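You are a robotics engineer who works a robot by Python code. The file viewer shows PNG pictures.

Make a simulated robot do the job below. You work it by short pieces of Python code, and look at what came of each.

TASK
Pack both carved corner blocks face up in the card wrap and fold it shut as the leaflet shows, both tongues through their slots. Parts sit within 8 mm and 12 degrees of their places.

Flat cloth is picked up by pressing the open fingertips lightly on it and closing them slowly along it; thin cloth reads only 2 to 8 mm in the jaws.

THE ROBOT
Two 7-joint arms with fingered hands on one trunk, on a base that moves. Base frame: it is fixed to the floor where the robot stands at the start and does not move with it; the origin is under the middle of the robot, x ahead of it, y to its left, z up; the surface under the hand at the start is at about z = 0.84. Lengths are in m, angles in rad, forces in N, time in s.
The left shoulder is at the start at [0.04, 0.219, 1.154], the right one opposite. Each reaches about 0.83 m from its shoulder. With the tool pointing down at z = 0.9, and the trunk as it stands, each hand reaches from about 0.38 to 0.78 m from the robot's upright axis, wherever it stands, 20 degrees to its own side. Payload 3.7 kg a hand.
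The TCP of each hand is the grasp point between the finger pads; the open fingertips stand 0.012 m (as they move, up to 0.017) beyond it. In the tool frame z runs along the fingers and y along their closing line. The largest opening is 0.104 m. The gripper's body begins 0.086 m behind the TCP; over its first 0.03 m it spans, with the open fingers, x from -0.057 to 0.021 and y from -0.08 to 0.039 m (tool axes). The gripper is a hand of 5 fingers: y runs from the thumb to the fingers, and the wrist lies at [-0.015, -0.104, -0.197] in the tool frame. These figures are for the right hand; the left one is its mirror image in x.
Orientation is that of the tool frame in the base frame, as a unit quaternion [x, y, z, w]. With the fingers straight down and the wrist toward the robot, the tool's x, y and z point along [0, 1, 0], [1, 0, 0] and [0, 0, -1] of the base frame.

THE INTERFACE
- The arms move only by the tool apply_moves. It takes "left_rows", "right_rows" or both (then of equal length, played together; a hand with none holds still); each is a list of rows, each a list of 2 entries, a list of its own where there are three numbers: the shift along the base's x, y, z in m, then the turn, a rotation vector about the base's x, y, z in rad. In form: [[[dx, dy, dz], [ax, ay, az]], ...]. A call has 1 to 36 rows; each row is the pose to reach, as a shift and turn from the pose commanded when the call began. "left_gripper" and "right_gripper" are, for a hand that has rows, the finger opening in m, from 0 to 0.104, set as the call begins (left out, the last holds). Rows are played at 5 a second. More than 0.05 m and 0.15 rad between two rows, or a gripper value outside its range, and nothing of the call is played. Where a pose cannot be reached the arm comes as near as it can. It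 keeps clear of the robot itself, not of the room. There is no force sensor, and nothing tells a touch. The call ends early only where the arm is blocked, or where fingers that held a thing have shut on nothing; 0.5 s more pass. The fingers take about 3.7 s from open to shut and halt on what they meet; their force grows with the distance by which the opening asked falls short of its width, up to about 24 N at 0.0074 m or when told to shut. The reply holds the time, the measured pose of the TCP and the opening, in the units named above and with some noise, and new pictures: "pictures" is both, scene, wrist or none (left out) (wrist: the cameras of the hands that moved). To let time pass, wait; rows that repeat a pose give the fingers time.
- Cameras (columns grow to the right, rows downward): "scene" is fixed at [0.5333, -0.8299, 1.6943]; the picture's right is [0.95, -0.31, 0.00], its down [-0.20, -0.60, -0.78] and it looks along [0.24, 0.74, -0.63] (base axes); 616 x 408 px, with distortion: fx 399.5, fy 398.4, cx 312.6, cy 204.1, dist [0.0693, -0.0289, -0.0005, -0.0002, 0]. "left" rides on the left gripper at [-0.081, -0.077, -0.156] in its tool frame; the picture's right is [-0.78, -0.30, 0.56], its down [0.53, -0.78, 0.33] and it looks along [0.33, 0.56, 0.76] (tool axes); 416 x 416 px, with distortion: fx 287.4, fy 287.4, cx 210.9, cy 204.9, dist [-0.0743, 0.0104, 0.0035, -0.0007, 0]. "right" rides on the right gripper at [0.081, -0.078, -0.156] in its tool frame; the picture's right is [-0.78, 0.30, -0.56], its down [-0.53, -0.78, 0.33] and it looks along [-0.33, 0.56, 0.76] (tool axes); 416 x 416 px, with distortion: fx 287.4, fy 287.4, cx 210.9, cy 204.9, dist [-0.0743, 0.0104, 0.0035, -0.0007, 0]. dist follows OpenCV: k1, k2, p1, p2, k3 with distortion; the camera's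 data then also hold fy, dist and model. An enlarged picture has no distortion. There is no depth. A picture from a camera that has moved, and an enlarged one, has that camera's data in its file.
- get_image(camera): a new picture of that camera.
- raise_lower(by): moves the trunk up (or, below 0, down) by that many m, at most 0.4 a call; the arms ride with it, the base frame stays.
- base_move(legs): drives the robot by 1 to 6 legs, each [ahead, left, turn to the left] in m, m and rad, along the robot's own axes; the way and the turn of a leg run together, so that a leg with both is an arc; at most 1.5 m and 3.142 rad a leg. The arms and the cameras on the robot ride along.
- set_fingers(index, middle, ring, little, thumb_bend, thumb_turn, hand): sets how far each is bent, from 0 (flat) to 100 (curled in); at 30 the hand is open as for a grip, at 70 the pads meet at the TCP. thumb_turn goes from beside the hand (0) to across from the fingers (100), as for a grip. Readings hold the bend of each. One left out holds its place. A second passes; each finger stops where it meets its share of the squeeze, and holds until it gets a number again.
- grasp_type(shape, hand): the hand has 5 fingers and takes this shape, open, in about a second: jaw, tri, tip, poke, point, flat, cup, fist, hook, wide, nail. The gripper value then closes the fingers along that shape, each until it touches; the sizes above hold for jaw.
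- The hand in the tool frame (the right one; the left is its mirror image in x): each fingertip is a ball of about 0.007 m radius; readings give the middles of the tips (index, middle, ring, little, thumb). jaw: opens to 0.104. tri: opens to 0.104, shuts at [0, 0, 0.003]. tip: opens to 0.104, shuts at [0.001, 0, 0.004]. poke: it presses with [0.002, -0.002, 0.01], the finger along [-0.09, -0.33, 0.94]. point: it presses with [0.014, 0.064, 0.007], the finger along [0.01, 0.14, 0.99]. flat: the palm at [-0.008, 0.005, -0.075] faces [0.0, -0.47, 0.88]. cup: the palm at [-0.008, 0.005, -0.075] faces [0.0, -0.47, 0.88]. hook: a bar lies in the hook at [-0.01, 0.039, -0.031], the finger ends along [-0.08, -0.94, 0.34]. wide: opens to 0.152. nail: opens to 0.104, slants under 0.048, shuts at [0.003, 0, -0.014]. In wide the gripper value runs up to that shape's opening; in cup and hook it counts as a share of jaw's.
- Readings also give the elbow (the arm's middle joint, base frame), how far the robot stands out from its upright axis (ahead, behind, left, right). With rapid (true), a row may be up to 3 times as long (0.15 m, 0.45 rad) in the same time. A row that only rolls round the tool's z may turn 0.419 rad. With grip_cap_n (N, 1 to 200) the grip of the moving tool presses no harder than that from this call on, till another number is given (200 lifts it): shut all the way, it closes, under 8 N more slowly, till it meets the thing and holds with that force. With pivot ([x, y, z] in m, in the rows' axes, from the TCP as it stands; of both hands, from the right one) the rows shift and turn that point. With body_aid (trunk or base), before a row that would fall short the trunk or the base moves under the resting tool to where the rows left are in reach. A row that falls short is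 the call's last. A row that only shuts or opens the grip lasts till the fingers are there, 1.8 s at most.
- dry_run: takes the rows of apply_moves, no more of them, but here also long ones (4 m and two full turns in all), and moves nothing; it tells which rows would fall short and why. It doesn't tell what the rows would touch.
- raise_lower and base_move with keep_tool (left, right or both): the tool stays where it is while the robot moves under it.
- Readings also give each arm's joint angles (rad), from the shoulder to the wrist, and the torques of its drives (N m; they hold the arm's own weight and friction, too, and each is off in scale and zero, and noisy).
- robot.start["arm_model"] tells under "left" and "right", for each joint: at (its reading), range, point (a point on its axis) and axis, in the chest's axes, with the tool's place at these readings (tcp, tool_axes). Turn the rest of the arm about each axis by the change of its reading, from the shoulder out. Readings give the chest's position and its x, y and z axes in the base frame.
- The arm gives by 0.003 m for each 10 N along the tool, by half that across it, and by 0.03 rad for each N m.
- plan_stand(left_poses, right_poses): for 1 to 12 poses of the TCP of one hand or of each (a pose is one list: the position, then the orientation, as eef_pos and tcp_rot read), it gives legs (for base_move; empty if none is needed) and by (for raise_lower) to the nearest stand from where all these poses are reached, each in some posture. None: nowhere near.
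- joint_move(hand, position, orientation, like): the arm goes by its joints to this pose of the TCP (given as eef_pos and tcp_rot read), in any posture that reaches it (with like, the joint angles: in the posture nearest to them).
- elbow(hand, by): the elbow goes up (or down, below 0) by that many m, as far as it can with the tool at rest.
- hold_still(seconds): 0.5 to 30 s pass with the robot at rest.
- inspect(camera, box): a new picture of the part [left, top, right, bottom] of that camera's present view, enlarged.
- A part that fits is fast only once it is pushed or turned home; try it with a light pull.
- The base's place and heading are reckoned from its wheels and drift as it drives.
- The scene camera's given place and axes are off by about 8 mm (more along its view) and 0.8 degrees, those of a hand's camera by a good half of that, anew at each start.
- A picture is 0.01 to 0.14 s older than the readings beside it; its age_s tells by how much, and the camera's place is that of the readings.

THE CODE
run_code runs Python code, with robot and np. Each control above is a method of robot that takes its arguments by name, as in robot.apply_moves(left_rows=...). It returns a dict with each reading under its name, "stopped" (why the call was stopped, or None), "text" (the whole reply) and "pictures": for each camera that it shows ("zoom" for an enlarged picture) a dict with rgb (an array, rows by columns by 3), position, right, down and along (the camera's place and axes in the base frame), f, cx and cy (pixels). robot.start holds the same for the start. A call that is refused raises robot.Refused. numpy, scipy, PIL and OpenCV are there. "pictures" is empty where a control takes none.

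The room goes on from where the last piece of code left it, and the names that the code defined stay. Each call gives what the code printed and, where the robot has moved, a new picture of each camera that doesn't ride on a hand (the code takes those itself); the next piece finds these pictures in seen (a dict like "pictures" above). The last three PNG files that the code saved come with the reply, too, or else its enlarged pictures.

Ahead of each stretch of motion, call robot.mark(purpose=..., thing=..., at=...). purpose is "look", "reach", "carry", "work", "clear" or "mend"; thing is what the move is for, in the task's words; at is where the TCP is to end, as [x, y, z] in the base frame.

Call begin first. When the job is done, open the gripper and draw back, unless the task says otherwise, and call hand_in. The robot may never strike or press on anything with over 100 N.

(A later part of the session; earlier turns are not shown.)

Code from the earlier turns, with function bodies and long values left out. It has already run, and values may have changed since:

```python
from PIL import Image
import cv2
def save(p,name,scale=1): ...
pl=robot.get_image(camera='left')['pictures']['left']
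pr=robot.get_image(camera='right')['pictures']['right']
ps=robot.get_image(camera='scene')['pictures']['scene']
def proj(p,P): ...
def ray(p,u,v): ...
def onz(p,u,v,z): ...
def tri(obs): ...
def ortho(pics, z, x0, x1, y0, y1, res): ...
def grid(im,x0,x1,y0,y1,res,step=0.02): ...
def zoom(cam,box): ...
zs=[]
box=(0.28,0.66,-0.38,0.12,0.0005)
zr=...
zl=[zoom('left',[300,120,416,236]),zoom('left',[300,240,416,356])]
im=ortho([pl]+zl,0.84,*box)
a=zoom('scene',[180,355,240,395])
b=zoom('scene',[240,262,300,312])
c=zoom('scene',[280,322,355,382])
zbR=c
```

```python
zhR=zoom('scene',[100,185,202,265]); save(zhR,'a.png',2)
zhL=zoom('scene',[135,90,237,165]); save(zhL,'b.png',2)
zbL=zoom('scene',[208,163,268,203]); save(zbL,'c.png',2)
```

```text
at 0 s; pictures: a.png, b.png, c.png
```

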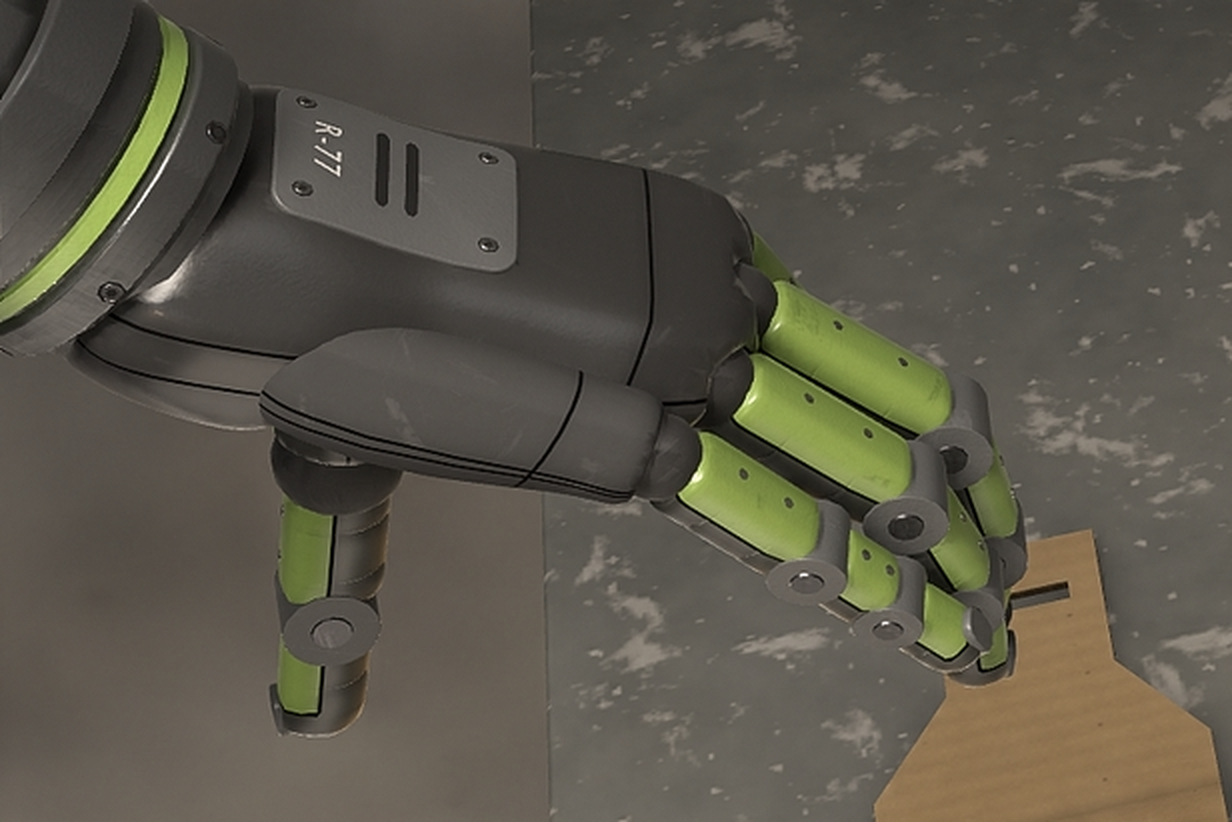

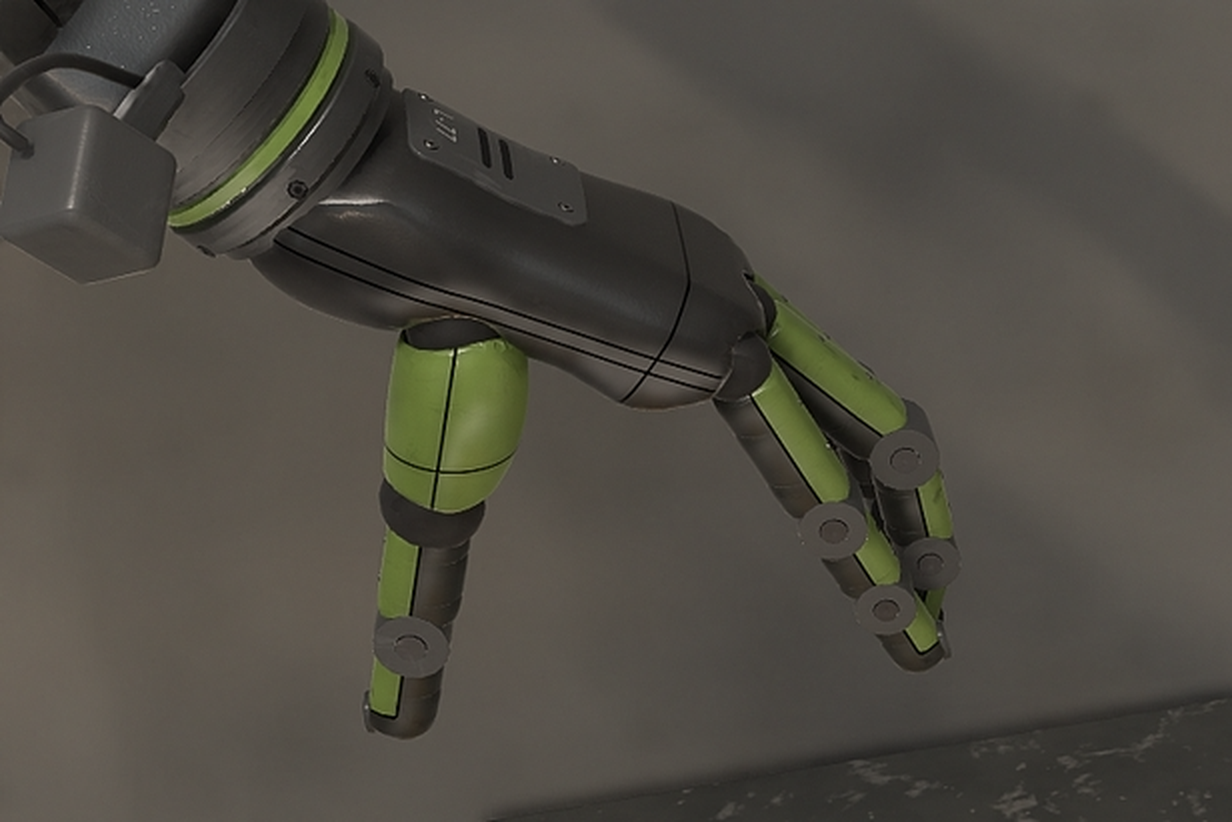

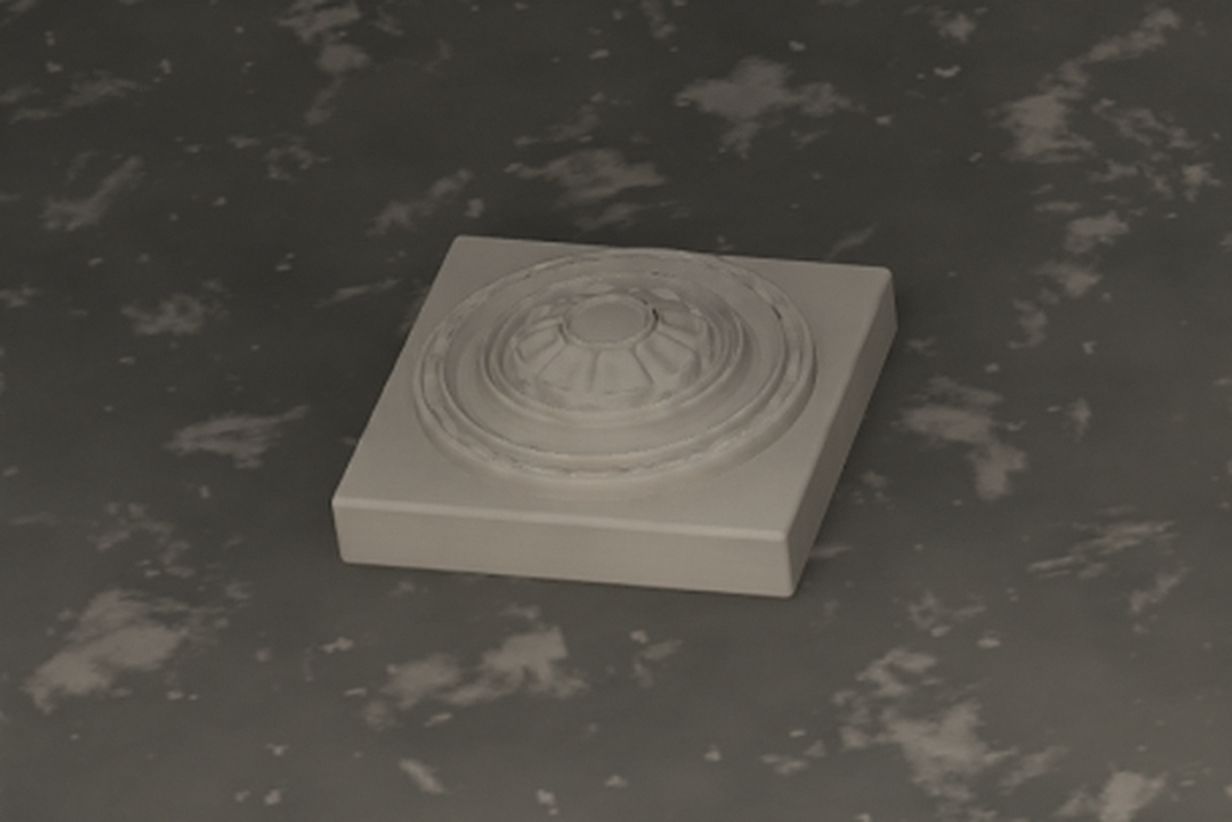

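```python
from scipy.spatial.transform import Rotation as Ro
import time
t0=time.time()
rs=[robot.get_image(camera='right') for _ in range(8)]
print(time.time()-t0); print(rs[0].keys()); print(rs[0]['text'])
for r in rs: print(r['pictures']['right']['position'], r['pictures']['right']['along'], r.get('right_eef_pos'), r.get('right_tcp_rot'))
S=robot.start
def tips(r,h): return Ro.from_quat(r[h+'_tcp_rot']).apply(np.array(r[h+'_fingertips']))+np.array(r[h+'_eef_pos'])
def mark_pts(p,pts,name,rad=None,scale=2):
    im=cv2.resize(np.asarray(p['rgb']).astype(np.uint8),None,fx=scale,fy=scale,interpolation=cv2.INTER_CUBIC)
    for P in pts:
        uv=(proj(p,P)+0.5)*scale-0.5; d=(P-p['position'])@p['along']
        if d<=0 or np.abs(uv).max()>1e5: continue
        cv2.circle(im,(int(round(uv[0])),int(round(uv[1]))),2,(255,0,0),-1)
        if rad: cv2.circle(im,(int(round(uv[0])),int(round(uv[1]))),int(round(rad*p['f']/d*scale)),(255,0,0),1)
    Image.fromarray(im).save(name)
mark_pts(zhL,tips(S,'left'),'a.png',0.007)
zLt=zoom('left',[140,150,290,390]); mark_pts(zLt,tips(S,'left'),'b.png',0.007)
zRt=zoom('right',[140,150,290,390]); mark_pts(zRt,tips(S,'right'),'c.png',0.007)
print(zRt['rgb'].shape)
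```

```text
3.3588509559631348
dict_keys(['stopped', 'text', 'taken', 'pictures'])
taken
[ 0.3413 -0.1202  1.2719] [ 0.5545 -0.3335 -0.7624] None None
[ 0.3413 -0.1202  1.2719] [ 0.5545 -0.3335 -0.7624] None None
[ 0.3413 -0.1202  1.2719] [ 0.5545 -0.3335 -0.7624] None None
[ 0.3413 -0.1202  1.2719] [ 0.5545 -0.3335 -0.7624] None None
[ 0.3413 -0.1202  1.2719] [ 0.5545 -0.3335 -0.7624] None None
[ 0.3413 -0.1202  1.2719] [ 0.5545 -0.3335 -0.7624] None None
[ 0.3413 -0.1202  1.2719] [ 0.5545 -0.3335 -0.7624] None None
[ 0.3413 -0.1202  1.2719] [ 0.5545 -0.3335 -0.7624] None None
(416, 416, 3)
at 0 s; pictures: a.png, b.png, c.png
```

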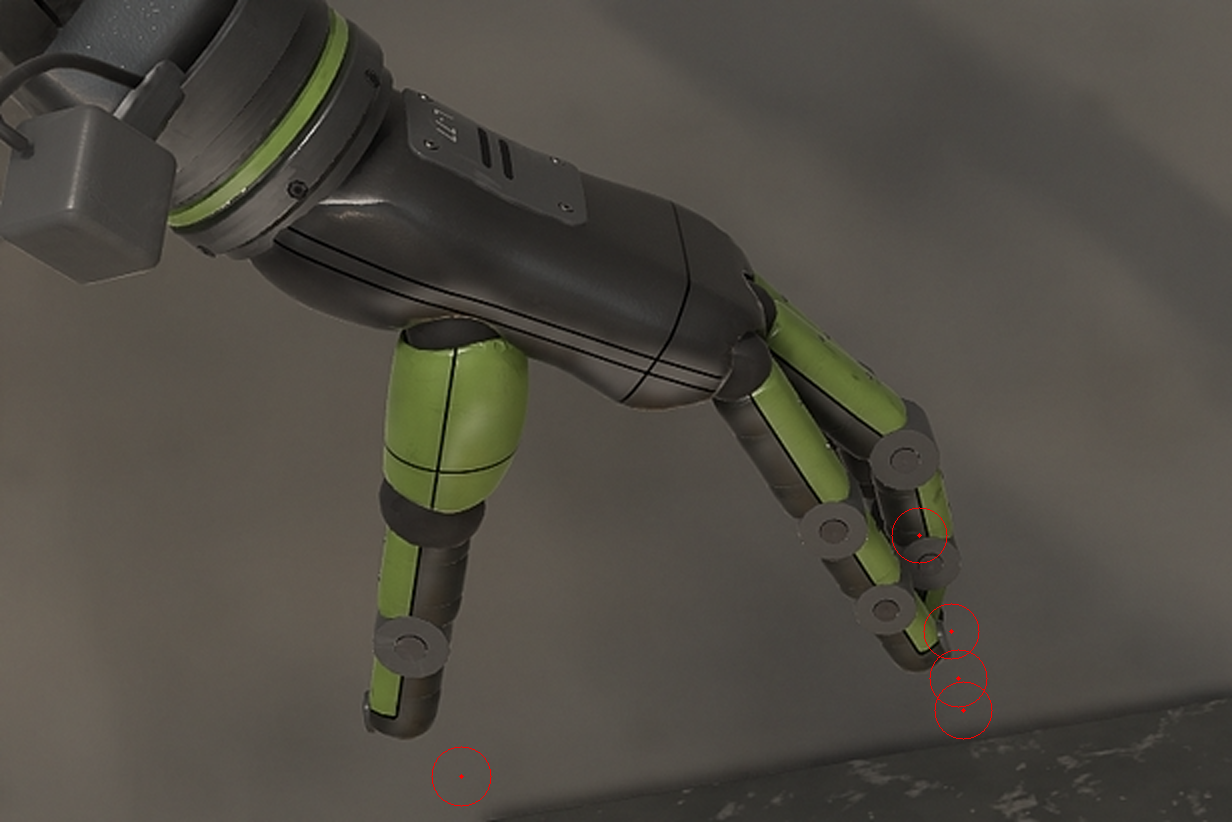

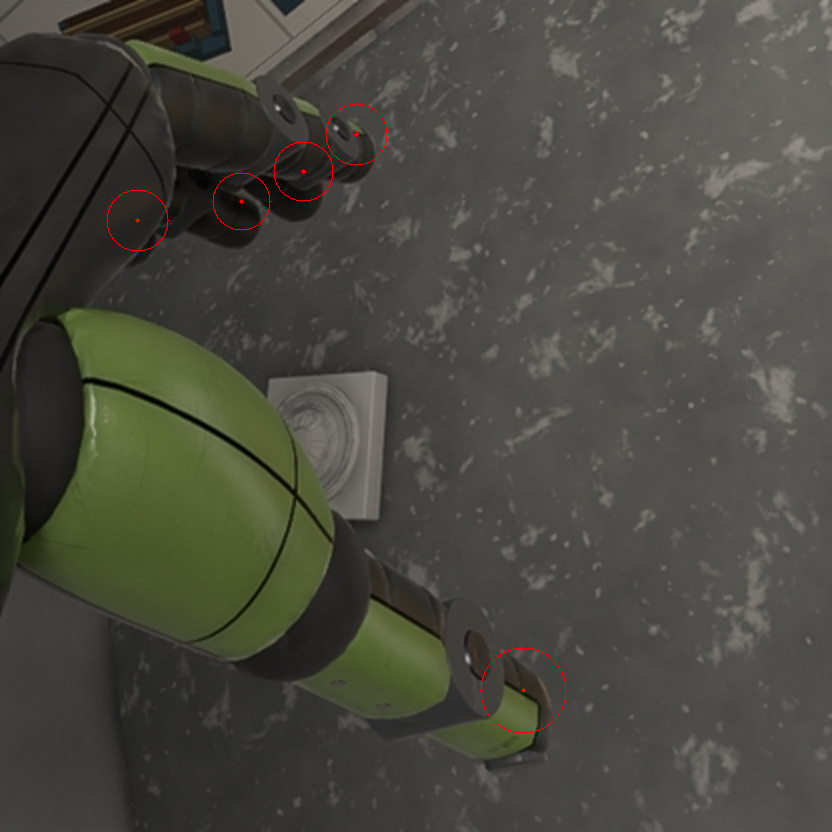

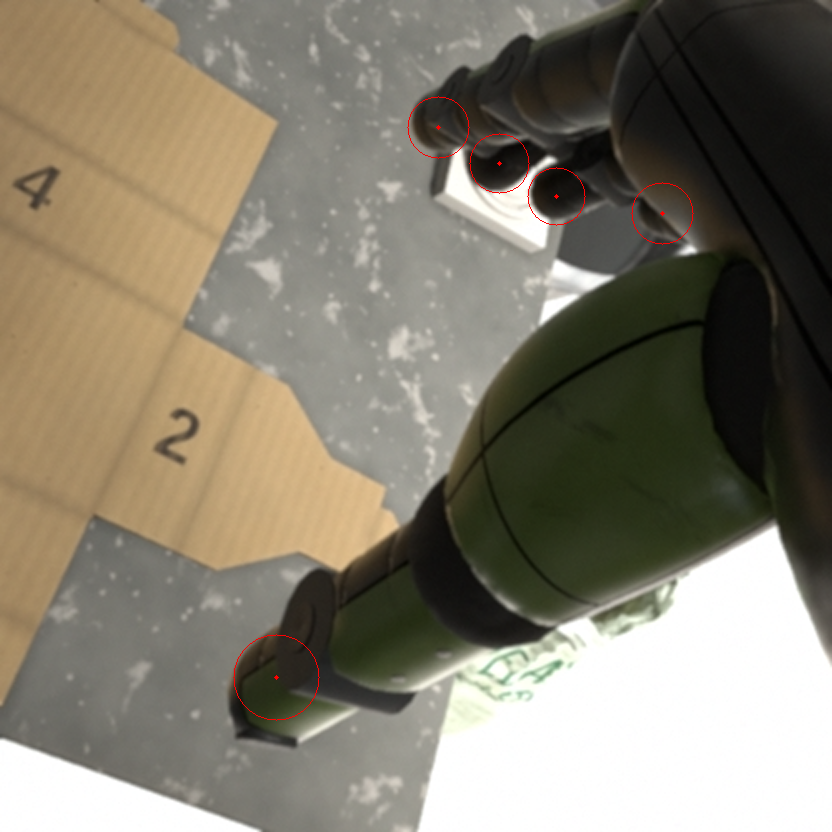

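```python
from scipy.optimize import least_squares
def tag(p,cam): p['cam']=cam; return p
def zoom(cam,box):
    return tag(robot.inspect(camera=cam,box=[int(b) for b in box])['pictures']['zoom'],cam)
def shot(cam): return tag(robot.get_image(camera=cam)['pictures'][cam],cam)
for p in zs+[ps,zhL,zhR,zbL,zbR]: tag(p,'scene')
for p in zr+[pr,zRt]: tag(p,'right')
for p in zl+[pl,zLt]: tag(p,'left')
CAL={'scene':np.zeros(6),'left':np.zeros(6),'right':np.zeros(6),'z':0.84}
def cor(p,cal=None):
    cal=cal or CAL; d=cal[p['cam']]; q=dict(p)
    R=np.stack([p['right'],p['down'],p['along']],1); U,_,V=np.linalg.svd(R); R=U@V
    q['position']=p['position']+R@d[:3]; R2=R@Ro.from_rotvec(d[3:]).as_matrix()
    q['right'],q['down'],q['along']=R2.T; return q
def rays(p,uv):
    uv=np.asarray(uv,float); a=(uv[:,0]-p['cx'])/p['f']; b=(uv[:,1]-p['cy'])/p.get('fy',p['f'])
    if p.get('dist') is not None:
        k1,k2,p1,p2,k3=p['dist']; a0,b0=a,b
        for _ in range(12):
            r2=a*a+b*b; rad=1+k1*r2+k2*r2**2+k3*r2**3
            a,b=(a0-2*p1*a*b-p2*(r2+2*a*a))/rad,(b0-p1*(r2+2*b*b)-2*p2*a*b)/rad
    d=a[:,None]*p['right']+b[:,None]*p['down']+p['along']; return d/np.linalg.norm(d,axis=1)[:,None]
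def onzs(p,uv,z):
    d=rays(p,uv); return p['position']+d*((z-p['position'][2])/d[:,2])[:,None]
ref=[zoom('scene',[u,v,u+102,v+68]) for u in (130,220,305) for v in (140,190,240,290,340)]
TB=(0.30,0.86,-0.46,0.50,0.0006)
def hp(im):
    g=cv2.cvtColor(im,cv2.COLOR_RGB2GRAY).astype(np.float32); g=np.log(g+5)
    return cv2.GaussianBlur(g,(0,0),1.2)-cv2.GaussianBlur(g,(0,0),10)
def tablemask(im):
    f=cv2.GaussianBlur(im,(0,0),2).astype(np.float32)
    return (f.sum(-1)>100)&((f[...,0]-f[...,2])/(f[...,0]+1)<0.2)
def match(pics,search=40,T=30,stepp=36,thr=0.7):
    rc=[cor(p) for p in ref]; A=ortho(rc,CAL['z'],*TB); Ah=hp(A); Am=tablemask(A)
    out=[]
    for p in pics:
        pc=cor(p); B=ortho([pc],CAL['z'],*TB); Bh=hp(B); Bm=tablemask(B); PA=[];PB=[]
        for v in range(T+search,A.shape[0]-T-search,stepp):
            for u in range(T+search,A.shape[1]-T-search,stepp):
                if Bm[v-T:v+T,u-T:u+T].mean()<0.99: continue
                res=cv2.matchTemplate(Ah[v-T-search:v+T+search,u-T-search:u+T+search],Bh[v-T:v+T,u-T:u+T],cv2.TM_CCOEFF_NORMED)
                _,mx,_,(i,j)=cv2.minMaxLoc(res)
                if mx<thr or min(i,j)<1 or max(i,j)>2*search-1: continue
                di=0.5*(res[j,i-1]-res[j,i+1])/(res[j,i-1]-2*mx+res[j,i+1]); dj=0.5*(res[j-1,i]-res[j+1,i])/(res[j-1,i]-2*mx+res[j+1,i])
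                ua=u+i+di-search; va=v+j+dj-search
                if Am[int(va)-T:int(va)+T,int(ua)-T:int(ua)+T].mean()<0.99: continue
                xb=TB[0]+u*TB[4]; yb=TB[3]-v*TB[4]
                if xb<0.36 or xb>0.83 or yb<-0.41: continue
                PA.append([TB[0]+ua*TB[4],TB[3]-va*TB[4],CAL['z']]); PB.append([xb,yb,CAL['z']])
        if len(PA)>3:
            q={k:v for k,v in p.items() if k!='rgb'}
            out.append((q,proj(pc,np.array(PB)),proj(rc[0],np.array(PA))))
    return out
quadL=[zoom('left',b) for b in ([208,60,416,268],[208,208,416,416])]
quadR=[zoom('right',b) for b in ([0,0,208,208],[60,100,268,308],[40,208,248,416])]
M=match(quadL+quadR,search=60)
print([len(m[1]) for m in M])
FT=[]
tl=tips(S,'left'); tr=tips(S,'right')
def addft(p,uv,P,s=2): FT.append(({k:v for k,v in p.items() if k!='rgb'},(np.array(uv)+0.5)/s-0.5,P))
addft(zhL,(402,706),tl[4]); addft(zhL,(915,643),tl[0]); addft(zhR,(325,702),tr[4])
for uv,i in (((346,155),0),((294,193),1),((232,220),2),((508,712),4)): addft(zLt,uv,tl[i])
for uv,i in (((441,126),0),((501,163),1),((558,194),2),((274,688),4)): addft(zRt,uv,tr[i])
def unpack(x): return {'scene':x[:6],'left':x[6:12],'right':x[12:18],'z':x[18]}
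def resid(x,parts=False):
    c=unpack(x); r1=[];r2=[]; rc=cor(ref[0],c)
    for q,uv,uvs in M:
        e=(onzs(cor(q,c),uv,c['z'])-onzs(rc,uvs,c['z']))[:,:2]; r1.append(e)
    for q,uv,P in FT:
        qc=cor(q,c); r2.append((proj(qc,P)-uv)/q['f']*((P-qc['position'])@qc['along']))
    if parts: return r1,r2
    pri=np.r_[x[:3]/0.008,x[3:6]/0.012,x[6:9]/0.004,x[9:12]/0.007,x[12:15]/0.004,x[15:18]/0.007,(x[18]-0.84)/0.006]
    return np.r_[np.concatenate([e.ravel()/0.0004/np.sqrt(max(1,len(e)/10)) for e in r1]),np.concatenate(r2)/0.0008,pri]
def calib():
    global CAL,M
    x=np.r_[CAL['scene'],CAL['left'],CAL['right'],CAL['z']]
    s=least_squares(resid,x,loss='soft_l1',x_scale=0.003); 
    r1,r2=resid(s.x,True)
    M=[(q,uv[k],uvs[k]) for (q,uv,uvs),e in zip(M,r1) for k in [np.linalg.norm(e-np.median(e,0),axis=1)<0.0025] if k.sum()>3]
    s=least_squares(resid,s.x,loss='soft_l1',x_scale=0.003); r1,r2=resid(s.x,True)
    CAL=unpack(s.x); cov=np.linalg.inv(s.jac.T@s.jac)
    print({k:np.round(v,4) for k,v in CAL.items()},'sd z',np.sqrt(cov[18,18]).round(4))
    print([(q['cam'][0],len(e),np.round(e.mean(0)*1000,1).tolist(),round(float(e.std(0).mean()*1000),2)) for (q,_,_),e in zip(M,r1)]); print(np.round(np.array(r2)*1000,1).tolist())
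np.set_printoptions(precision=4,suppress=True,linewidth=160)
calib(); M=match(quadL+quadR,search=15); calib()
```

```text
[141, 91, 123, 92, 33]
{'scene': array([-0.003 ,  0.001 ,  0.0094, -0.0113,  0.0115, -0.0052]), 'left': array([ 0.0028, -0.0045, -0.0033,  0.0013, -0.0017, -0.0002]), 'right': array([-0.0005, -0.0009,  0.0026, -0.0035,  0.0015,  0.0113]), 'z': np.float64(0.8409)} sd z 0.0013
[('l', 141, [-0.0, 0.0], 0.19), ('l', 91, [0.0, -0.0], 0.22), ('r', 123, [-0.0, -0.0], 0.19), ('r', 91, [0.0, 0.0], 0.18), ('r', 30, [0.0, -0.1], 0.13)]
[[0.3, 0.3], [-0.3, 0.1], [-0.8, -0.4], [0.1, 0.2], [0.1, -0.3], [0.2, 0.3], [-0.5, -0.6], [-0.5, 0.1], [-0.1, -0.3], [0.0, 0.1], [1.1, -0.1]]
{'scene': array([-0.0027,  0.0008,  0.0092, -0.0114,  0.0114, -0.0053]), 'left': array([ 0.0028, -0.0045, -0.0032,  0.0015, -0.0015, -0.0004]), 'right': array([-0.0006, -0.0009,  0.0025, -0.0036,  0.0018,  0.0113]), 'z': np.float64(0.8409)} sd z 0.0013
[('l', 169, [-0.0, 0.0], 0.06), ('l', 90, [0.0, 0.0], 0.05), ('r', 151, [-0.0, -0.0], 0.07), ('r', 100, [0.0, 0.1], 0.08), ('r', 30, [-0.0, -0.0], 0.05)]
[[0.3, 0.3], [-0.3, 0.1], [-0.8, -0.4], [0.1, 0.1], [0.1, -0.3], [0.2, 0.3], [-0.5, -0.6], [-0.5, 0.2], [-0.1, -0.2], [0.0, 0.1], [1.2, -0.1]]
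at 0 s; pictures: 059_zoom.png, 060_zoom.png, 061_zoom.png
```

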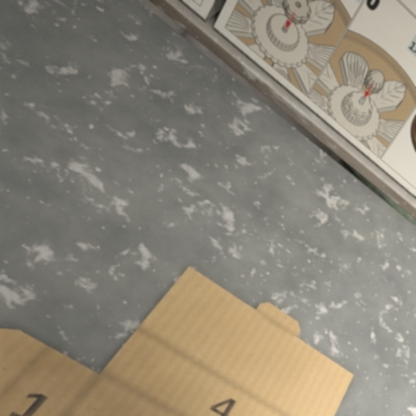

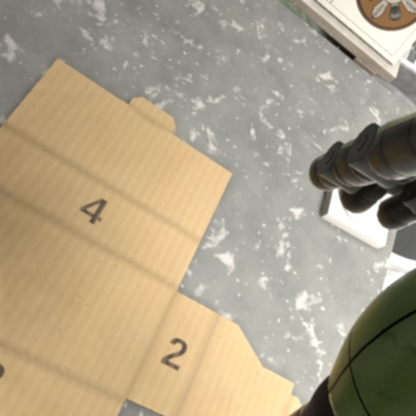

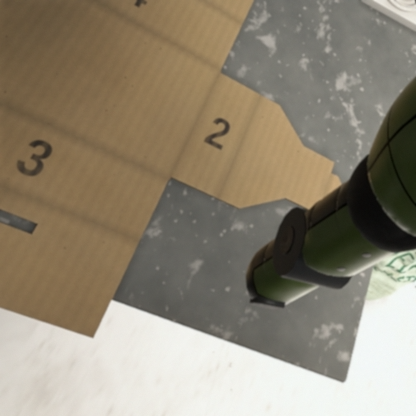

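```python
ZT=CAL['z']
box=(0.30,0.68,-0.39,0.11,0.0004)
A=ortho([cor(p) for p in ref],ZT+0.002,*box); Image.fromarray(grid(A,*box)).save('o1.png')
B=ortho([cor(p) for p in [pr]+zr+zl],ZT+0.002,*box)
def gr(im): 
    g=cv2.cvtColor(im,cv2.COLOR_RGB2GRAY).astype(np.float32); g=np.log(g+5); return np.clip(128+400*(g-cv2.GaussianBlur(g,(0,0),12)),0,255).astype(np.uint8)
Image.fromarray(np.stack([gr(A),gr(B),gr(B)],-1)).save('o2.png')
def P2(p,uv,z,s=2): return onz(cor(p),(uv[0]+0.5)/s-0.5,(uv[1]+0.5)/s-0.5,z)
def height(p,bot,top,z0,s=2):
    b=P2(p,bot,z0,s); hs=np.arange(0,0.15,0.0002)
    e=[np.linalg.norm(proj(cor(p),b+[0,0,h])-((np.array(top)+0.5)/s-0.5)) for h in hs]; return b,hs[np.argmin(e)],min(e)
print(height(zbR,(467,722),(469,681),ZT),height(zbR,(905,538),(908,497),ZT))
print(height(zbL,(792,598),(787,537),ZT),height(zbL,(341,561),(332,501),ZT))
cR=np.array([P2(zbR,uv,ZT+0.015) for uv in [(281,272),(703,108),(908,497),(469,682)]])
cL=np.array([P2(zbL,uv,ZT+0.015) for uv in [(457,235),(891,267),(787,537),(331,501)]])
for c in (cR,cL):
    d=np.roll(c,-1,0)-c; print(c.mean(0),np.linalg.norm(d,axis=1),np.degrees(np.arctan2(d[:,1],d[:,0])))
for p,c,uv in ((zbR,cR,(590,339)),(zbL,cL,(610,318))):
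    hs=np.arange(0,0.03,0.0002); e=[np.linalg.norm(proj(cor(p),c.mean(0)+[0,0,h])-((np.array(uv)+0.5)/2-0.5)) for h in hs]; print('boss top',0.015+hs[np.argmin(e)],min(e))
```

```text
(array([ 0.6679, -0.4066,  0.8409]), np.float64(0.0128), np.float64(0.9166014407936978)) (array([ 0.7446, -0.3992,  0.8409]), np.float64(0.0126), np.float64(0.5562823412380059))
(array([0.6689, 0.271 , 0.8409]), np.float64(0.0128), np.float64(1.1251718199287486)) (array([0.5988, 0.3038, 0.8409]), np.float64(0.0126), np.float64(0.39713337793675124))
[ 0.7019 -0.3658  0.8559] [0.0769 0.077  0.0764 0.0772] [   5.5632  -84.4541 -174.2997   95.9175]
[0.6499 0.3193 0.8559] [0.0767 0.0771 0.0774 0.0768] [ -24.6138 -114.5362  155.1528   64.9287]
boss top 0.028 0.7810954830727007
boss top 0.0284 0.6576006492749532
at 0 s; pictures: o1.png, o2.png
```

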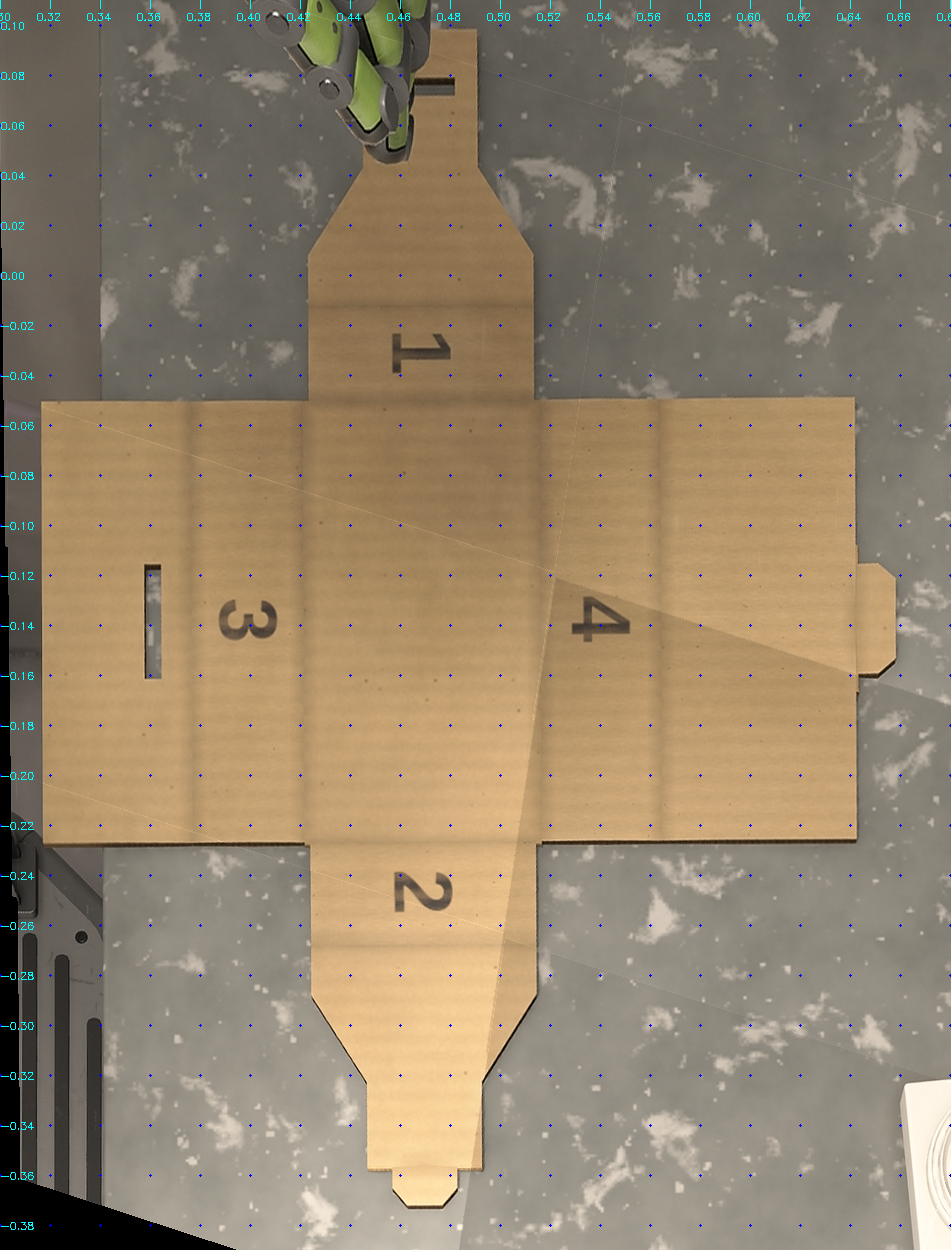

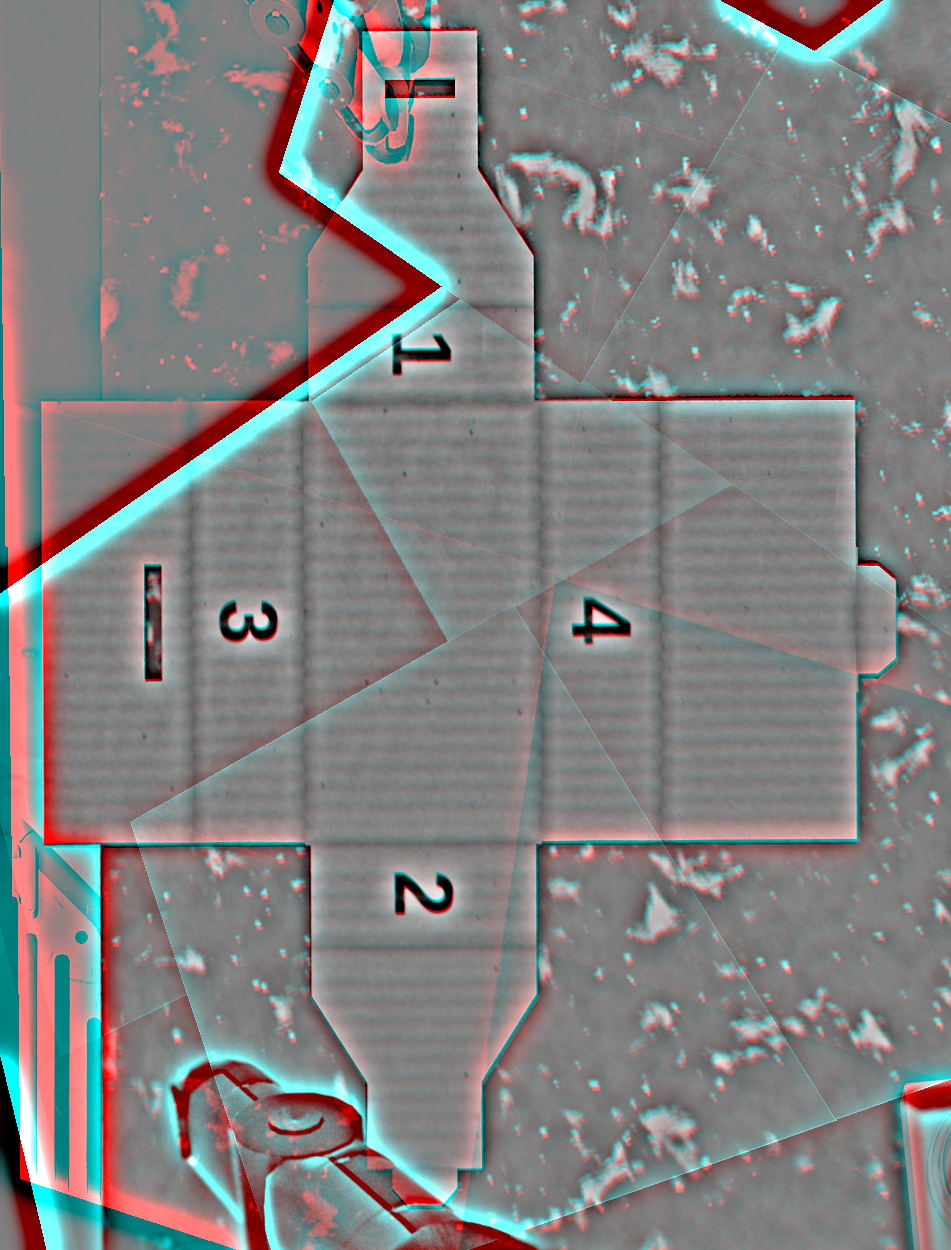

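```python
cR=np.array([P2(zbR,uv,ZT+0.0128) for uv in [(281,272),(703,108),(908,497),(469,682)]])
cL=np.array([P2(zbL,uv,ZT+0.0128) for uv in [(457,235),(891,267),(787,537),(331,501)]])
bR=cR.mean(0); bL=cL.mean(0); print(bR,bL)
R0=Ro.from_matrix(np.array([[0,1,0],[1,0,0],[0,0,-1.]]).T)
def rot(yaw=0,pitch=0,roll=0):
    # pitch>0: fingers swing forward (wrist sinks behind); roll about the hand's forward axis; then yaw
    return Ro.from_euler('z',yaw,degrees=True)*Ro.from_euler('x',roll,degrees=True)*Ro.from_euler('y',-pitch,degrees=True)*R0
CMD={h:(np.array(S[h+'_eef_pos']),Ro.from_quat(S[h+'_tcp_rot'])) for h in ('left','right')}
LAST=S; LOG=[]
from scipy.spatial.transform import Slerp
from scipy.ndimage import gaussian_filter1d
def path(h,wps,v=0.03,w=0.10,n=None,smooth=0.06,start=None,ease=True):
    st=start or CMD[h]
    P=np.array([st[0]]+[np.array(p,float) for p,_ in wps]); Rs=Ro.concatenate([st[1]]+[r for _,r in wps])
    seg=np.maximum(np.maximum(np.linalg.norm(np.diff(P,axis=0),axis=1)/v,(Rs[1:]*Rs[:-1].inv()).magnitude()/w),1e-3)
    s=np.r_[0,np.cumsum(seg)]; n=n or max(2,int(np.ceil(s[-1]*(1.25 if ease else 1))))
    ss=np.linspace(0,s[-1],400); PP=np.stack([np.interp(ss,s,P[:,k]) for k in range(3)],1)
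    if smooth and len(wps)>1:
        E=np.r_[2*PP[0]-PP[:0:-1],PP,2*PP[-1]-PP[-2::-1]]; PP=gaussian_filter1d(E,400*smooth,axis=0)[399:799]
    t=np.arange(1,n+1)/n
    if ease:
        a=0.2; t=np.where(t<a,t*t/(2*a),np.where(t>1-a,1-a-(1-t)**2/(2*a),t-a/2))/(1-a)
    t=np.clip(t,0,1)*s[-1]; sl=Slerp(s,Rs)
    return [(np.array([np.interp(x,ss,PP[:,k]) for k in range(3)]),sl(x)) for x in t]
def torows(h,poses): return [[(p-CMD[h][0]).tolist(),(r*CMD[h][1].inv()).as_rotvec().tolist()] for p,r in poses]
def pad(L,R):
    n=max(len(L or []),len(R or []))
    return {h:list(x)+[x[-1]]*(n-len(x)) for h,x in (('left',L),('right',R)) if x},n
def show(r,hs=('left','right')):
    for h in hs:
        e=(np.array(r[h+'_eef_pos'])-CMD[h][0])*1000; er=(Ro.from_quat(r[h+'_tcp_rot'])*CMD[h][1].inv()).as_rotvec()
        print(h,'t',r['t'],np.array(r[h+'_eef_pos']),'err mm',e.round(1),'deg',np.degrees(er).round(1),'w',r[h+'_width'],'q',r[h+'_joint angles'])
def play(L=None,R=None,lg=None,rg=None,quiet=False,**kw):
    global LAST
    d,n=pad(L,R)
    for i in range(0,n,36):
        a={h+'_rows':torows(h,x[i:i+36]) for h,x in d.items()}
        if i==0:
            if lg is not None: a['left_gripper']=lg
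            if rg is not None: a['right_gripper']=rg
        r=robot.apply_moves(**a,**kw); LAST=r; LOG.append(r)
        for h,x in d.items(): CMD[h]=x[i:i+36][-1]
        if r['stopped']: print('STOPPED',r['stopped'],r['text']); break
    if not quiet: show(r,d.keys())
    return r
def dry(L=None,R=None):
    d,n=pad(L,R); k=np.unique(np.linspace(0,n-1,min(n,36)).round().astype(int))
    r=robot.dry_run(**{h+'_rows':torows(h,[x[i] for i in k]) for h,x in d.items()}); print(r['text']); return r
rL=rot(-24.7); rR=rot(5.7)
gL=np.r_[bL[:2],ZT+0.0135]-rL.apply([0.002,0,0]); gR=np.r_[bR[:2],ZT+0.0135]-rR.apply([-0.002,0,0])
up=np.array([0,0,1.])
pL=path('left',[(gL+[-0.01,-0.015,0.13],rL),(gL+0.05*up,rL)],n=16); pR=path('right',[(gR+[-0.02,0.01,0.13],rR),(gR+0.05*up,rR)],n=16)
dry(pL+[(gL,rL)],pR+[(gR,rR)])
AM=S['arm_model']
def fk(h,q,chest=None,allp=False):
    m=AM[h]; chest=np.array(LAST['chest position']) if chest is None else chest
    R=np.eye(3); t=np.zeros(3); pts=[]
    for i in range(7):
        ax=np.array(m['axis'][i]); p=np.array(m['point'][i]); pts.append(R@p+t+chest)
        Ri=Ro.from_rotvec(ax/np.linalg.norm(ax)*(q[i]-m['at'][i])).as_matrix()
        t=t+R@(p-Ri@p); R=R@Ri
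    out=(R@np.array(m['tcp'])+t+chest,Ro.from_matrix(R@np.array(m['tool_axes']).T))
    return out+(np.array(pts),) if allp else out
def ik(h,pos,r,q0=None,chest=None):
    m=AM[h]; lo,hi=np.array(m['range']).T; q0=np.clip(np.array(LAST[h+'_joint angles'] if q0 is None else q0),lo+0.031,hi-0.031)
    def f(q):
        p,R=fk(h,q,chest); return np.r_[(p-pos)*100,(R*r.inv()).as_rotvec()*20,(q-q0)*0.15]
    s=least_squares(f,q0,bounds=(lo+0.03,hi-0.03),max_nfev=40); return s.x,np.linalg.norm(s.fun[:3])*10,np.degrees(np.linalg.norm(s.fun[3:6])/20)
print(ik('left',gL,rL),ik('right',gR,rR))
```

```text
[ 0.7024 -0.3646  0.8537] [0.6502 0.3223 0.8537]
right hand would fall short: row 13, 14, 15, 16, 17 (row 13: joint 7 at its end (1 is at the shoulder); short by 0.016 m and 0.0 rad; another posture of the arm reaches the last pose; with body_aid the robot looks for a place from which the rows are in reach)
left fingertips at the last pose, as now bent (base frame): [[0.698, 0.291, 0.853], [0.706, 0.306, 0.852], [0.714, 0.321, 0.856], [0.718, 0.336, 0.875], [0.594, 0.345, 0.854]]
right fingertips at the last pose, as now bent (base frame): [[0.758, -0.351, 0.852], [0.761, -0.368, 0.851], [0.763, -0.385, 0.855], [0.762, -0.4, 0.874], [0.642, -0.369, 0.853]]
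(array([ 1.1964,  0.7415, -1.1908,  0.9956,  1.4471, -0.8969, -0.2853]), np.float64(0.029965359843078153), np.float64(0.012086714231641081)) (array([ 1.4612,  0.6456, -1.7844,  0.8006, -1.5792,  0.6416, -2.972 ]), np.float64(7.865461572961854), np.float64(3.8409117535587285))
at 0 s; pictures: scene
```

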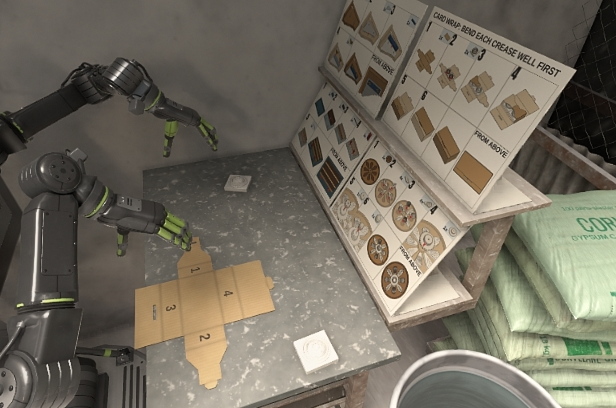

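```python
def track(h,pos,r,q0=None,chest=None,st=None):
    q=np.array(LAST[h+'_joint angles'] if q0 is None else q0); p0,r0=fk(h,q,chest)
    for p,rr in path(h,[(pos,r)],n=8,start=(p0,r0),ease=False): q,e,er=ik(h,p,rr,q,chest)
    return q.round(2),round(e,1),round(er,1)
qU=np.array([1.45,0.841,-0.782,2.187,1.248,-1.969,1.08])
tests={'block':(gR,rR),'place':([0.469,-0.18,0.856],rot()),'t2 yaw90':([0.47,-0.36,0.84],rot(90)),'neck':([0.47,-0.34,0.84],rot()),'neck roll in':([0.47,-0.28,0.93],rot(0,0,-50)),'neck roll out':([0.47,-0.16,0.89],rot(0,0,30)),'hold2':([0.47,-0.2,0.89],rot(90)),'hold2b':([0.47,-0.2,0.89],rot(60,20)),'t4':([0.65,-0.138,0.84],rot()),'f4':([0.56,-0.138,0.92],rot(0,70))}
for k,(p,r) in tests.items(): print(k,track('right',p,r),'|',track('right',p,r,qU))
for dz in (-0.1,-0.05,0,0.05): print(dz,track('right',gR,rR,chest=np.array([0,0,1.153+dz])))
for pit in (-10,10): print(pit,track('right',gR,rot(5.7,pit)))
print(track('right',gR,rot(95.7)),track('right',gR,rot(-84.3)))
tests={'place':([0.469,-0.097,0.856],rot()),'neck':([0.47,0.07,0.84],rot()),'neck roll in':([0.47,0.0,0.93],rot(0,0,50)),'neck roll in2':([0.47,-0.02,0.93],rot(0,0,80)),'hold1':([0.47,-0.08,0.89],rot(-90)),'hold2':([0.47,-0.3,0.85],rot(-90)),'f3':([0.33,-0.1,0.84],rot(0,30)),'f3b':([0.42,-0.1,0.89],rot(0,-30))}
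for k,(p,r) in tests.items(): print(k,track('left',p,r))
```

```text
block (array([ 1.46,  0.65, -1.79,  0.8 , -1.58,  0.64, -2.97]), np.float64(7.9), np.float64(3.8)) | (array([ 1.2 ,  0.52, -0.9 ,  0.6 ,  1.1 , -0.92, -0.16]), np.float64(0.0), np.float64(0.0))
place (array([ 0.9 ,  0.86, -1.12,  2.09, -2.56,  1.41, -2.03]), np.float64(0.0), np.float64(0.0)) | (array([ 0.9 ,  0.86, -1.12,  2.09,  0.58, -1.41,  1.11]), np.float64(0.0), np.float64(0.0))
t2 yaw90 (array([ 1.26,  0.56, -2.54,  0.06, -2.83, -1.85, -2.13]), np.float64(39.7), np.float64(17.9)) | (array([ 0.84,  0.97, -0.76,  1.22,  1.79, -1.54, -1.48]), np.float64(0.0), np.float64(0.0))
neck (array([ 0.73,  1.26, -0.98,  1.96, -2.33,  0.97, -2.32]), np.float64(0.0), np.float64(0.0)) | (array([ 0.73,  1.25, -0.98,  1.96,  0.81, -0.97,  0.82]), np.float64(0.0), np.float64(0.0))
neck roll in (array([ 1.4 ,  0.73, -1.68,  2.07, -2.69,  1.98, -2.24]), np.float64(0.0), np.float64(0.0)) | (array([ 1.4 ,  0.73, -1.67,  2.07,  0.45, -1.98,  0.9 ]), np.float64(0.0), np.float64(0.0))
neck roll out (array([ 0.66,  1.01, -0.82,  2.07, -2.23,  0.94, -2.04]), np.float64(0.0), np.float64(0.0)) | (array([ 0.66,  1.01, -0.82,  2.07,  0.91, -0.94,  1.1 ]), np.float64(0.0), np.float64(0.0))
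hold2 (array([ 2.05,  0.81, -2.54,  2.05, -2.08,  0.24, -2.97]), np.float64(42.1), np.float64(25.1)) | (array([ 0.92,  0.81, -0.81,  1.57,  1.67, -1.45, -0.99]), np.float64(0.0), np.float64(0.0))
hold2b (array([ 1.97,  1.03, -2.54,  1.84, -2.83, -0.3 , -2.03]), np.float64(4.8), np.float64(2.2)) | (array([ 0.6 ,  1.08, -0.71,  1.84,  1.75, -0.78, -0.71]), np.float64(0.0), np.float64(0.0))
t4 (array([ 1.11,  0.41, -1.15,  1.21, -2.48,  1.14, -2.35]), np.float64(0.0), np.float64(0.0)) | (array([ 1.11,  0.41, -1.15,  1.21,  0.66, -1.14,  0.79]), np.float64(0.0), np.float64(0.0))
f4 (array([ 1.74,  0.03, -2.54,  1.85, -2.83,  1.95, -0.51]), np.float64(33.2), np.float64(22.0)) | (array([ 0.7 ,  0.69, -1.38,  1.82, -1.13, -1.23,  1.9 ]), np.float64(0.0), np.float64(0.0))
-0.1 (array([ 1.63,  0.69, -1.75,  0.87, -1.58,  0.83, -2.97]), np.float64(7.3), np.float64(3.7))
-0.05 (array([ 1.55,  0.67, -1.77,  0.84, -1.58,  0.74, -2.97]), np.float64(7.2), np.float64(3.6))
0 (array([ 1.46,  0.64, -1.79,  0.8 , -1.58,  0.64, -2.97]), np.float64(8.2), np.float64(4.0))
0.05 (array([ 1.37,  0.6 , -1.81,  0.73, -1.58,  0.54, -2.97]), np.float64(10.5), np.float64(4.8))
-10 (array([ 1.48,  0.57, -1.78,  0.7 , -1.57,  0.8 , -2.97]), np.float64(17.2), np.float64(7.6))
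10 (array([ 1.42,  0.73, -1.76,  0.9 , -1.61,  0.46, -2.97]), np.float64(1.2), np.float64(0.6))
(array([ 1.38,  0.42, -2.54,  0.06, -2.83, -1.36, -2.17]), np.float64(54.9), np.float64(24.1)) (array([ 1.38,  0.13, -1.28,  0.13, -2.52,  1.3 , -1.55]), np.float64(17.4), np.float64(5.2))
place (array([ 1.36,  0.03, -1.67,  1.59,  0.71, -1.5 ,  1.64]), np.float64(0.0), np.float64(0.0))
neck (array([ 1.28,  0.56, -1.63,  1.97,  0.61, -1.41,  1.52]), np.float64(0.0), np.float64(0.0))
neck roll in (array([ 1.63, -0.21, -1.93,  1.39,  0.99, -1.98,  1.23]), np.float64(0.0), np.float64(0.0))
neck roll in2 (array([ 1.64, -0.37, -2.15,  1.25,  0.98, -1.98,  0.96]), np.float64(27.5), np.float64(11.7))
hold1 (array([ 1.27,  0.25, -1.35,  1.41,  1.57, -1.08, -0.52]), np.float64(0.0), np.float64(0.0))
hold2 (array([ 1.31, -0.37, -1.57,  0.73,  1.68, -0.81, -0.6 ]), np.float64(18.6), np.float64(5.0))
f3 (array([ 1.48, -0.37, -2.23,  1.96,  0.53, -1.98,  2.5 ]), np.float64(2.5), np.float64(1.2))
f3b (array([ 1.41, -0.  , -1.5 ,  1.38,  1.28, -1.59,  1.37]), np.float64(0.0), np.float64(0.0))
at 0 s; pictures: none, as the robot has not moved
```

```python
preR=gR+[-0.03,0.015,0.13]
qT,_,_=track('right',preR,rR,qU); q0=np.array(S['right_joint angles']); print(qT)
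for t in np.linspace(0,1,11):
    p,r=fk('right',q0+(qT-q0)*t); print(round(t,1),p,(p+r.apply([0,0.06,0])),r.apply([0,0,1]).round(2))
for uv in [(775,645),(583,300),(800,708)]: print(P2(ps,uv,ZT))
```

```text
[ 1.31  0.68 -0.89  1.01  1.06 -1.23  0.09]
0.0 [ 0.416  -0.1998  1.1179] [ 0.476  -0.1997  1.1181] [ 0. -0. -1.]
0.1 [ 0.4062 -0.1148  1.1308] [ 0.4649 -0.1094  1.1195] [-0.21  0.44 -0.88]
0.2 [ 0.3966 -0.05    1.189 ] [ 0.4501 -0.0377  1.1649] [-0.4   0.78 -0.48]
0.3 [ 0.414  -0.0256  1.2791] [ 0.4573 -0.0026  1.2445] [-0.41  0.91  0.1 ]
0.4 [ 0.4718 -0.051   1.367 ] [ 0.5015 -0.0138  1.3305] [-0.17  0.76  0.63]
0.5 [ 0.5623 -0.1199  1.4145] [ 0.58   -0.069   1.3881] [0.24 0.38 0.89]
0.6 [ 0.6598 -0.2111  1.397 ] [ 0.6734 -0.1531  1.3906] [ 0.66 -0.07  0.75]
0.7 [ 0.7329 -0.2965  1.3153] [ 0.7537 -0.2422  1.3299] [ 0.87 -0.41  0.27]
0.8 [ 0.7596 -0.3518  1.1945] [ 0.7958 -0.3117  1.2205] [ 0.8  -0.5  -0.34]
0.9 [ 0.7353 -0.366   1.0728] [ 0.7875 -0.3448  1.0935] [ 0.46 -0.33 -0.83]
1.0 [ 0.6731 -0.3446  0.9848] [ 0.7328 -0.3385  0.9851] [ 0.    0.01 -1.  ]
[ 0.8944 -0.3424  0.8409]
[0.8896 0.4873 0.8409]
[ 0.884  -0.425   0.8409]
at 0 s; pictures: none, as the robot has not moved
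```

```python
robot.mark(purpose='reach',thing='left corner block',at=gL.tolist())
r=play(L=pL,lg=0.096); print(r['left_fingertips'])
robot.mark(purpose='reach',thing='right corner block',at=gR.tolist())
preR=gR+[-0.03,0.015,0.11]
try:
    r=robot.joint_move(hand='right',position=preR.tolist(),orientation=rR.as_quat().tolist(),like=qT.tolist()); LAST=r; CMD['right']=(preR,rR); print(r['text'])
except robot.Refused as e: print('refused',e)
```

```text
left t 4.3 [0.6462 0.32   0.9064] err mm [-3.2 -0.5  2. ] deg [-0.3  0.2  0.1] w 0.0949 q [1.311, 0.801, -1.251, 1.091, 1.48, -0.969, -0.208]
[[-0.006, 0.055, 0.0043], [0.0111, 0.0555, 0.0034], [0.0282, 0.0556, -0.0006], [0.043, 0.055, -0.0186], [-0.0002, -0.0558, 0.0032]]
t: 9.6
left_eef_pos: [0.6465, 0.32, 0.9063]
left_tcp_rot: [0.841, 0.54, -0.003, 0.001]
left_width: 0.0949
left_shape: jaw
left_bend: [33.0, 33.0, 33.0, 33.0, 35.0, 98.0]
left_fingertips: [[-0.006, 0.055, 0.0043], [0.0111, 0.0555, 0.0034], [0.0282, 0.0556, -0.0006], [0.043, 0.055, -0.0186], [-0.0002, -0.0558, 0.0032]]
left_joint angles: [1.311, 0.803, -1.25, 1.094, 1.478, -0.969, -0.206]
left_joint torques: [14.62, 3.89, 5.13, 3.62, 0.12, 0.74, 0.14]
left_elbow: [0.2661, 0.4345, 1.0999]
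right_eef_pos: [0.6733, -0.348, 0.9626]
right_tcp_rot: [0.671, 0.741, -0.001, 0.0]
right_width: 0.1038
right_shape: jaw
right_bend: [30.0, 30.0, 30.0, 30.0, 30.0, 97.0]
right_fingertips: [[0.0065, 0.0571, 0.0037], [-0.0116, 0.0595, 0.0039], [-0.0275, 0.0593, 0.0012], [-0.0426, 0.0562, -0.0192], [-0.0001, -0.0589, 0.0027]]
right_joint angles: [1.244, 0.686, -0.833, 1.044, 1.012, -1.223, 0.086]
right_joint torques: [11.7, 1.37, 3.35, 4.11, 0.03, 1.0, -0.01]
right_elbow: [0.2844, -0.4086, 1.0855]
trunk travel left (down, up): [-0.391, 0.081]
robot x, y, heading: [-0.0012, 0.0011, 0.002]
stands out: [0.75, 0.349, 0.505, 0.484]
chest position: [0.0039, -0.0002, 1.1537]
chest axes: [[1.0, 0.0, -0.0032], [0.0, 1.0, -0.0001], [0.0032, 0.0001, 1.0]]
at 10 s; pictures: scene
```

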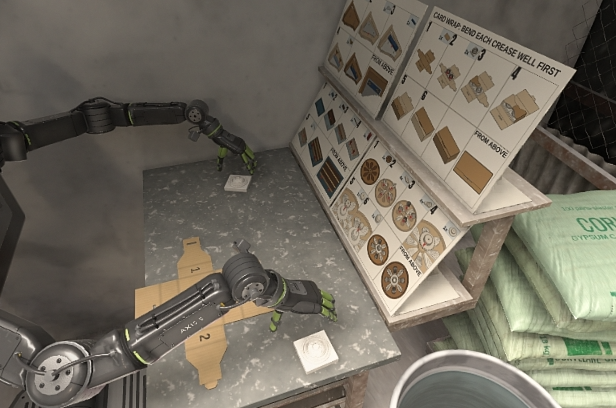

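```python
qL=[zoom('left',b) for b in ([208,0,416,208],[208,208,416,416],[0,0,208,208])]
qR=[zoom('right',b) for b in ([0,0,208,208],[0,208,208,416])]
M+=match(qL+qR,search=15)
calib()
zhL=zoom('scene',[190,125,280,200]); mark_pts(cor(zhL),tips(LAST,'left'),'a.png',0.007)
zhR=zoom('scene',[255,270,350,345]); mark_pts(cor(zhR),tips(LAST,'right'),'b.png',0.007)
def side(*ps_,name='c.png',scale=1.5):
    ims=[np.asarray(p['rgb']).astype(np.uint8) if isinstance(p,dict) else p for p in ps_]; H=max(i.shape[0] for i in ims)
    im=np.concatenate([np.pad(i,((0,H-i.shape[0]),(0,4),(0,0))) for i in ims],1); Image.fromarray(cv2.resize(im,None,fx=scale,fy=scale,interpolation=cv2.INTER_CUBIC)).save(name)
side(shot('left'),shot('right'))
```

```text
{'scene': array([-0.0005,  0.0021,  0.0072, -0.0106,  0.0102, -0.0065]), 'left': array([ 0.0023, -0.0049, -0.0029, -0.0013, -0.0019, -0.0002]), 'right': array([ 0.0001, -0.0009,  0.0028, -0.0035, -0.0007,  0.0097]), 'z': np.float64(0.8386)} sd z 0.0005
[('l', 169, [-0.0, -0.1], 0.1), ('l', 90, [0.1, 0.1], 0.11), ('r', 151, [0.0, 0.0], 0.1), ('r', 100, [0.0, 0.1], 0.11), ('r', 30, [0.0, -0.1], 0.08), ('l', 64, [0.1, 0.2], 0.12), ('l', 7, [-0.3, -0.3], 0.25), ('r', 36, [-0.1, -0.0], 0.1), ('r', 17, [-0.0, 0.0], 0.09)]
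[[0.4, -0.3], [-0.5, -0.3], [-1.1, -1.8], [0.6, -0.0], [0.6, -0.5], [0.7, 0.1], [0.0, -0.5], [-0.6, 0.2], [-0.2, -0.2], [-0.1, 0.3], [0.7, 0.0]]
at 10 s; pictures: a.png, b.png, c.png
```

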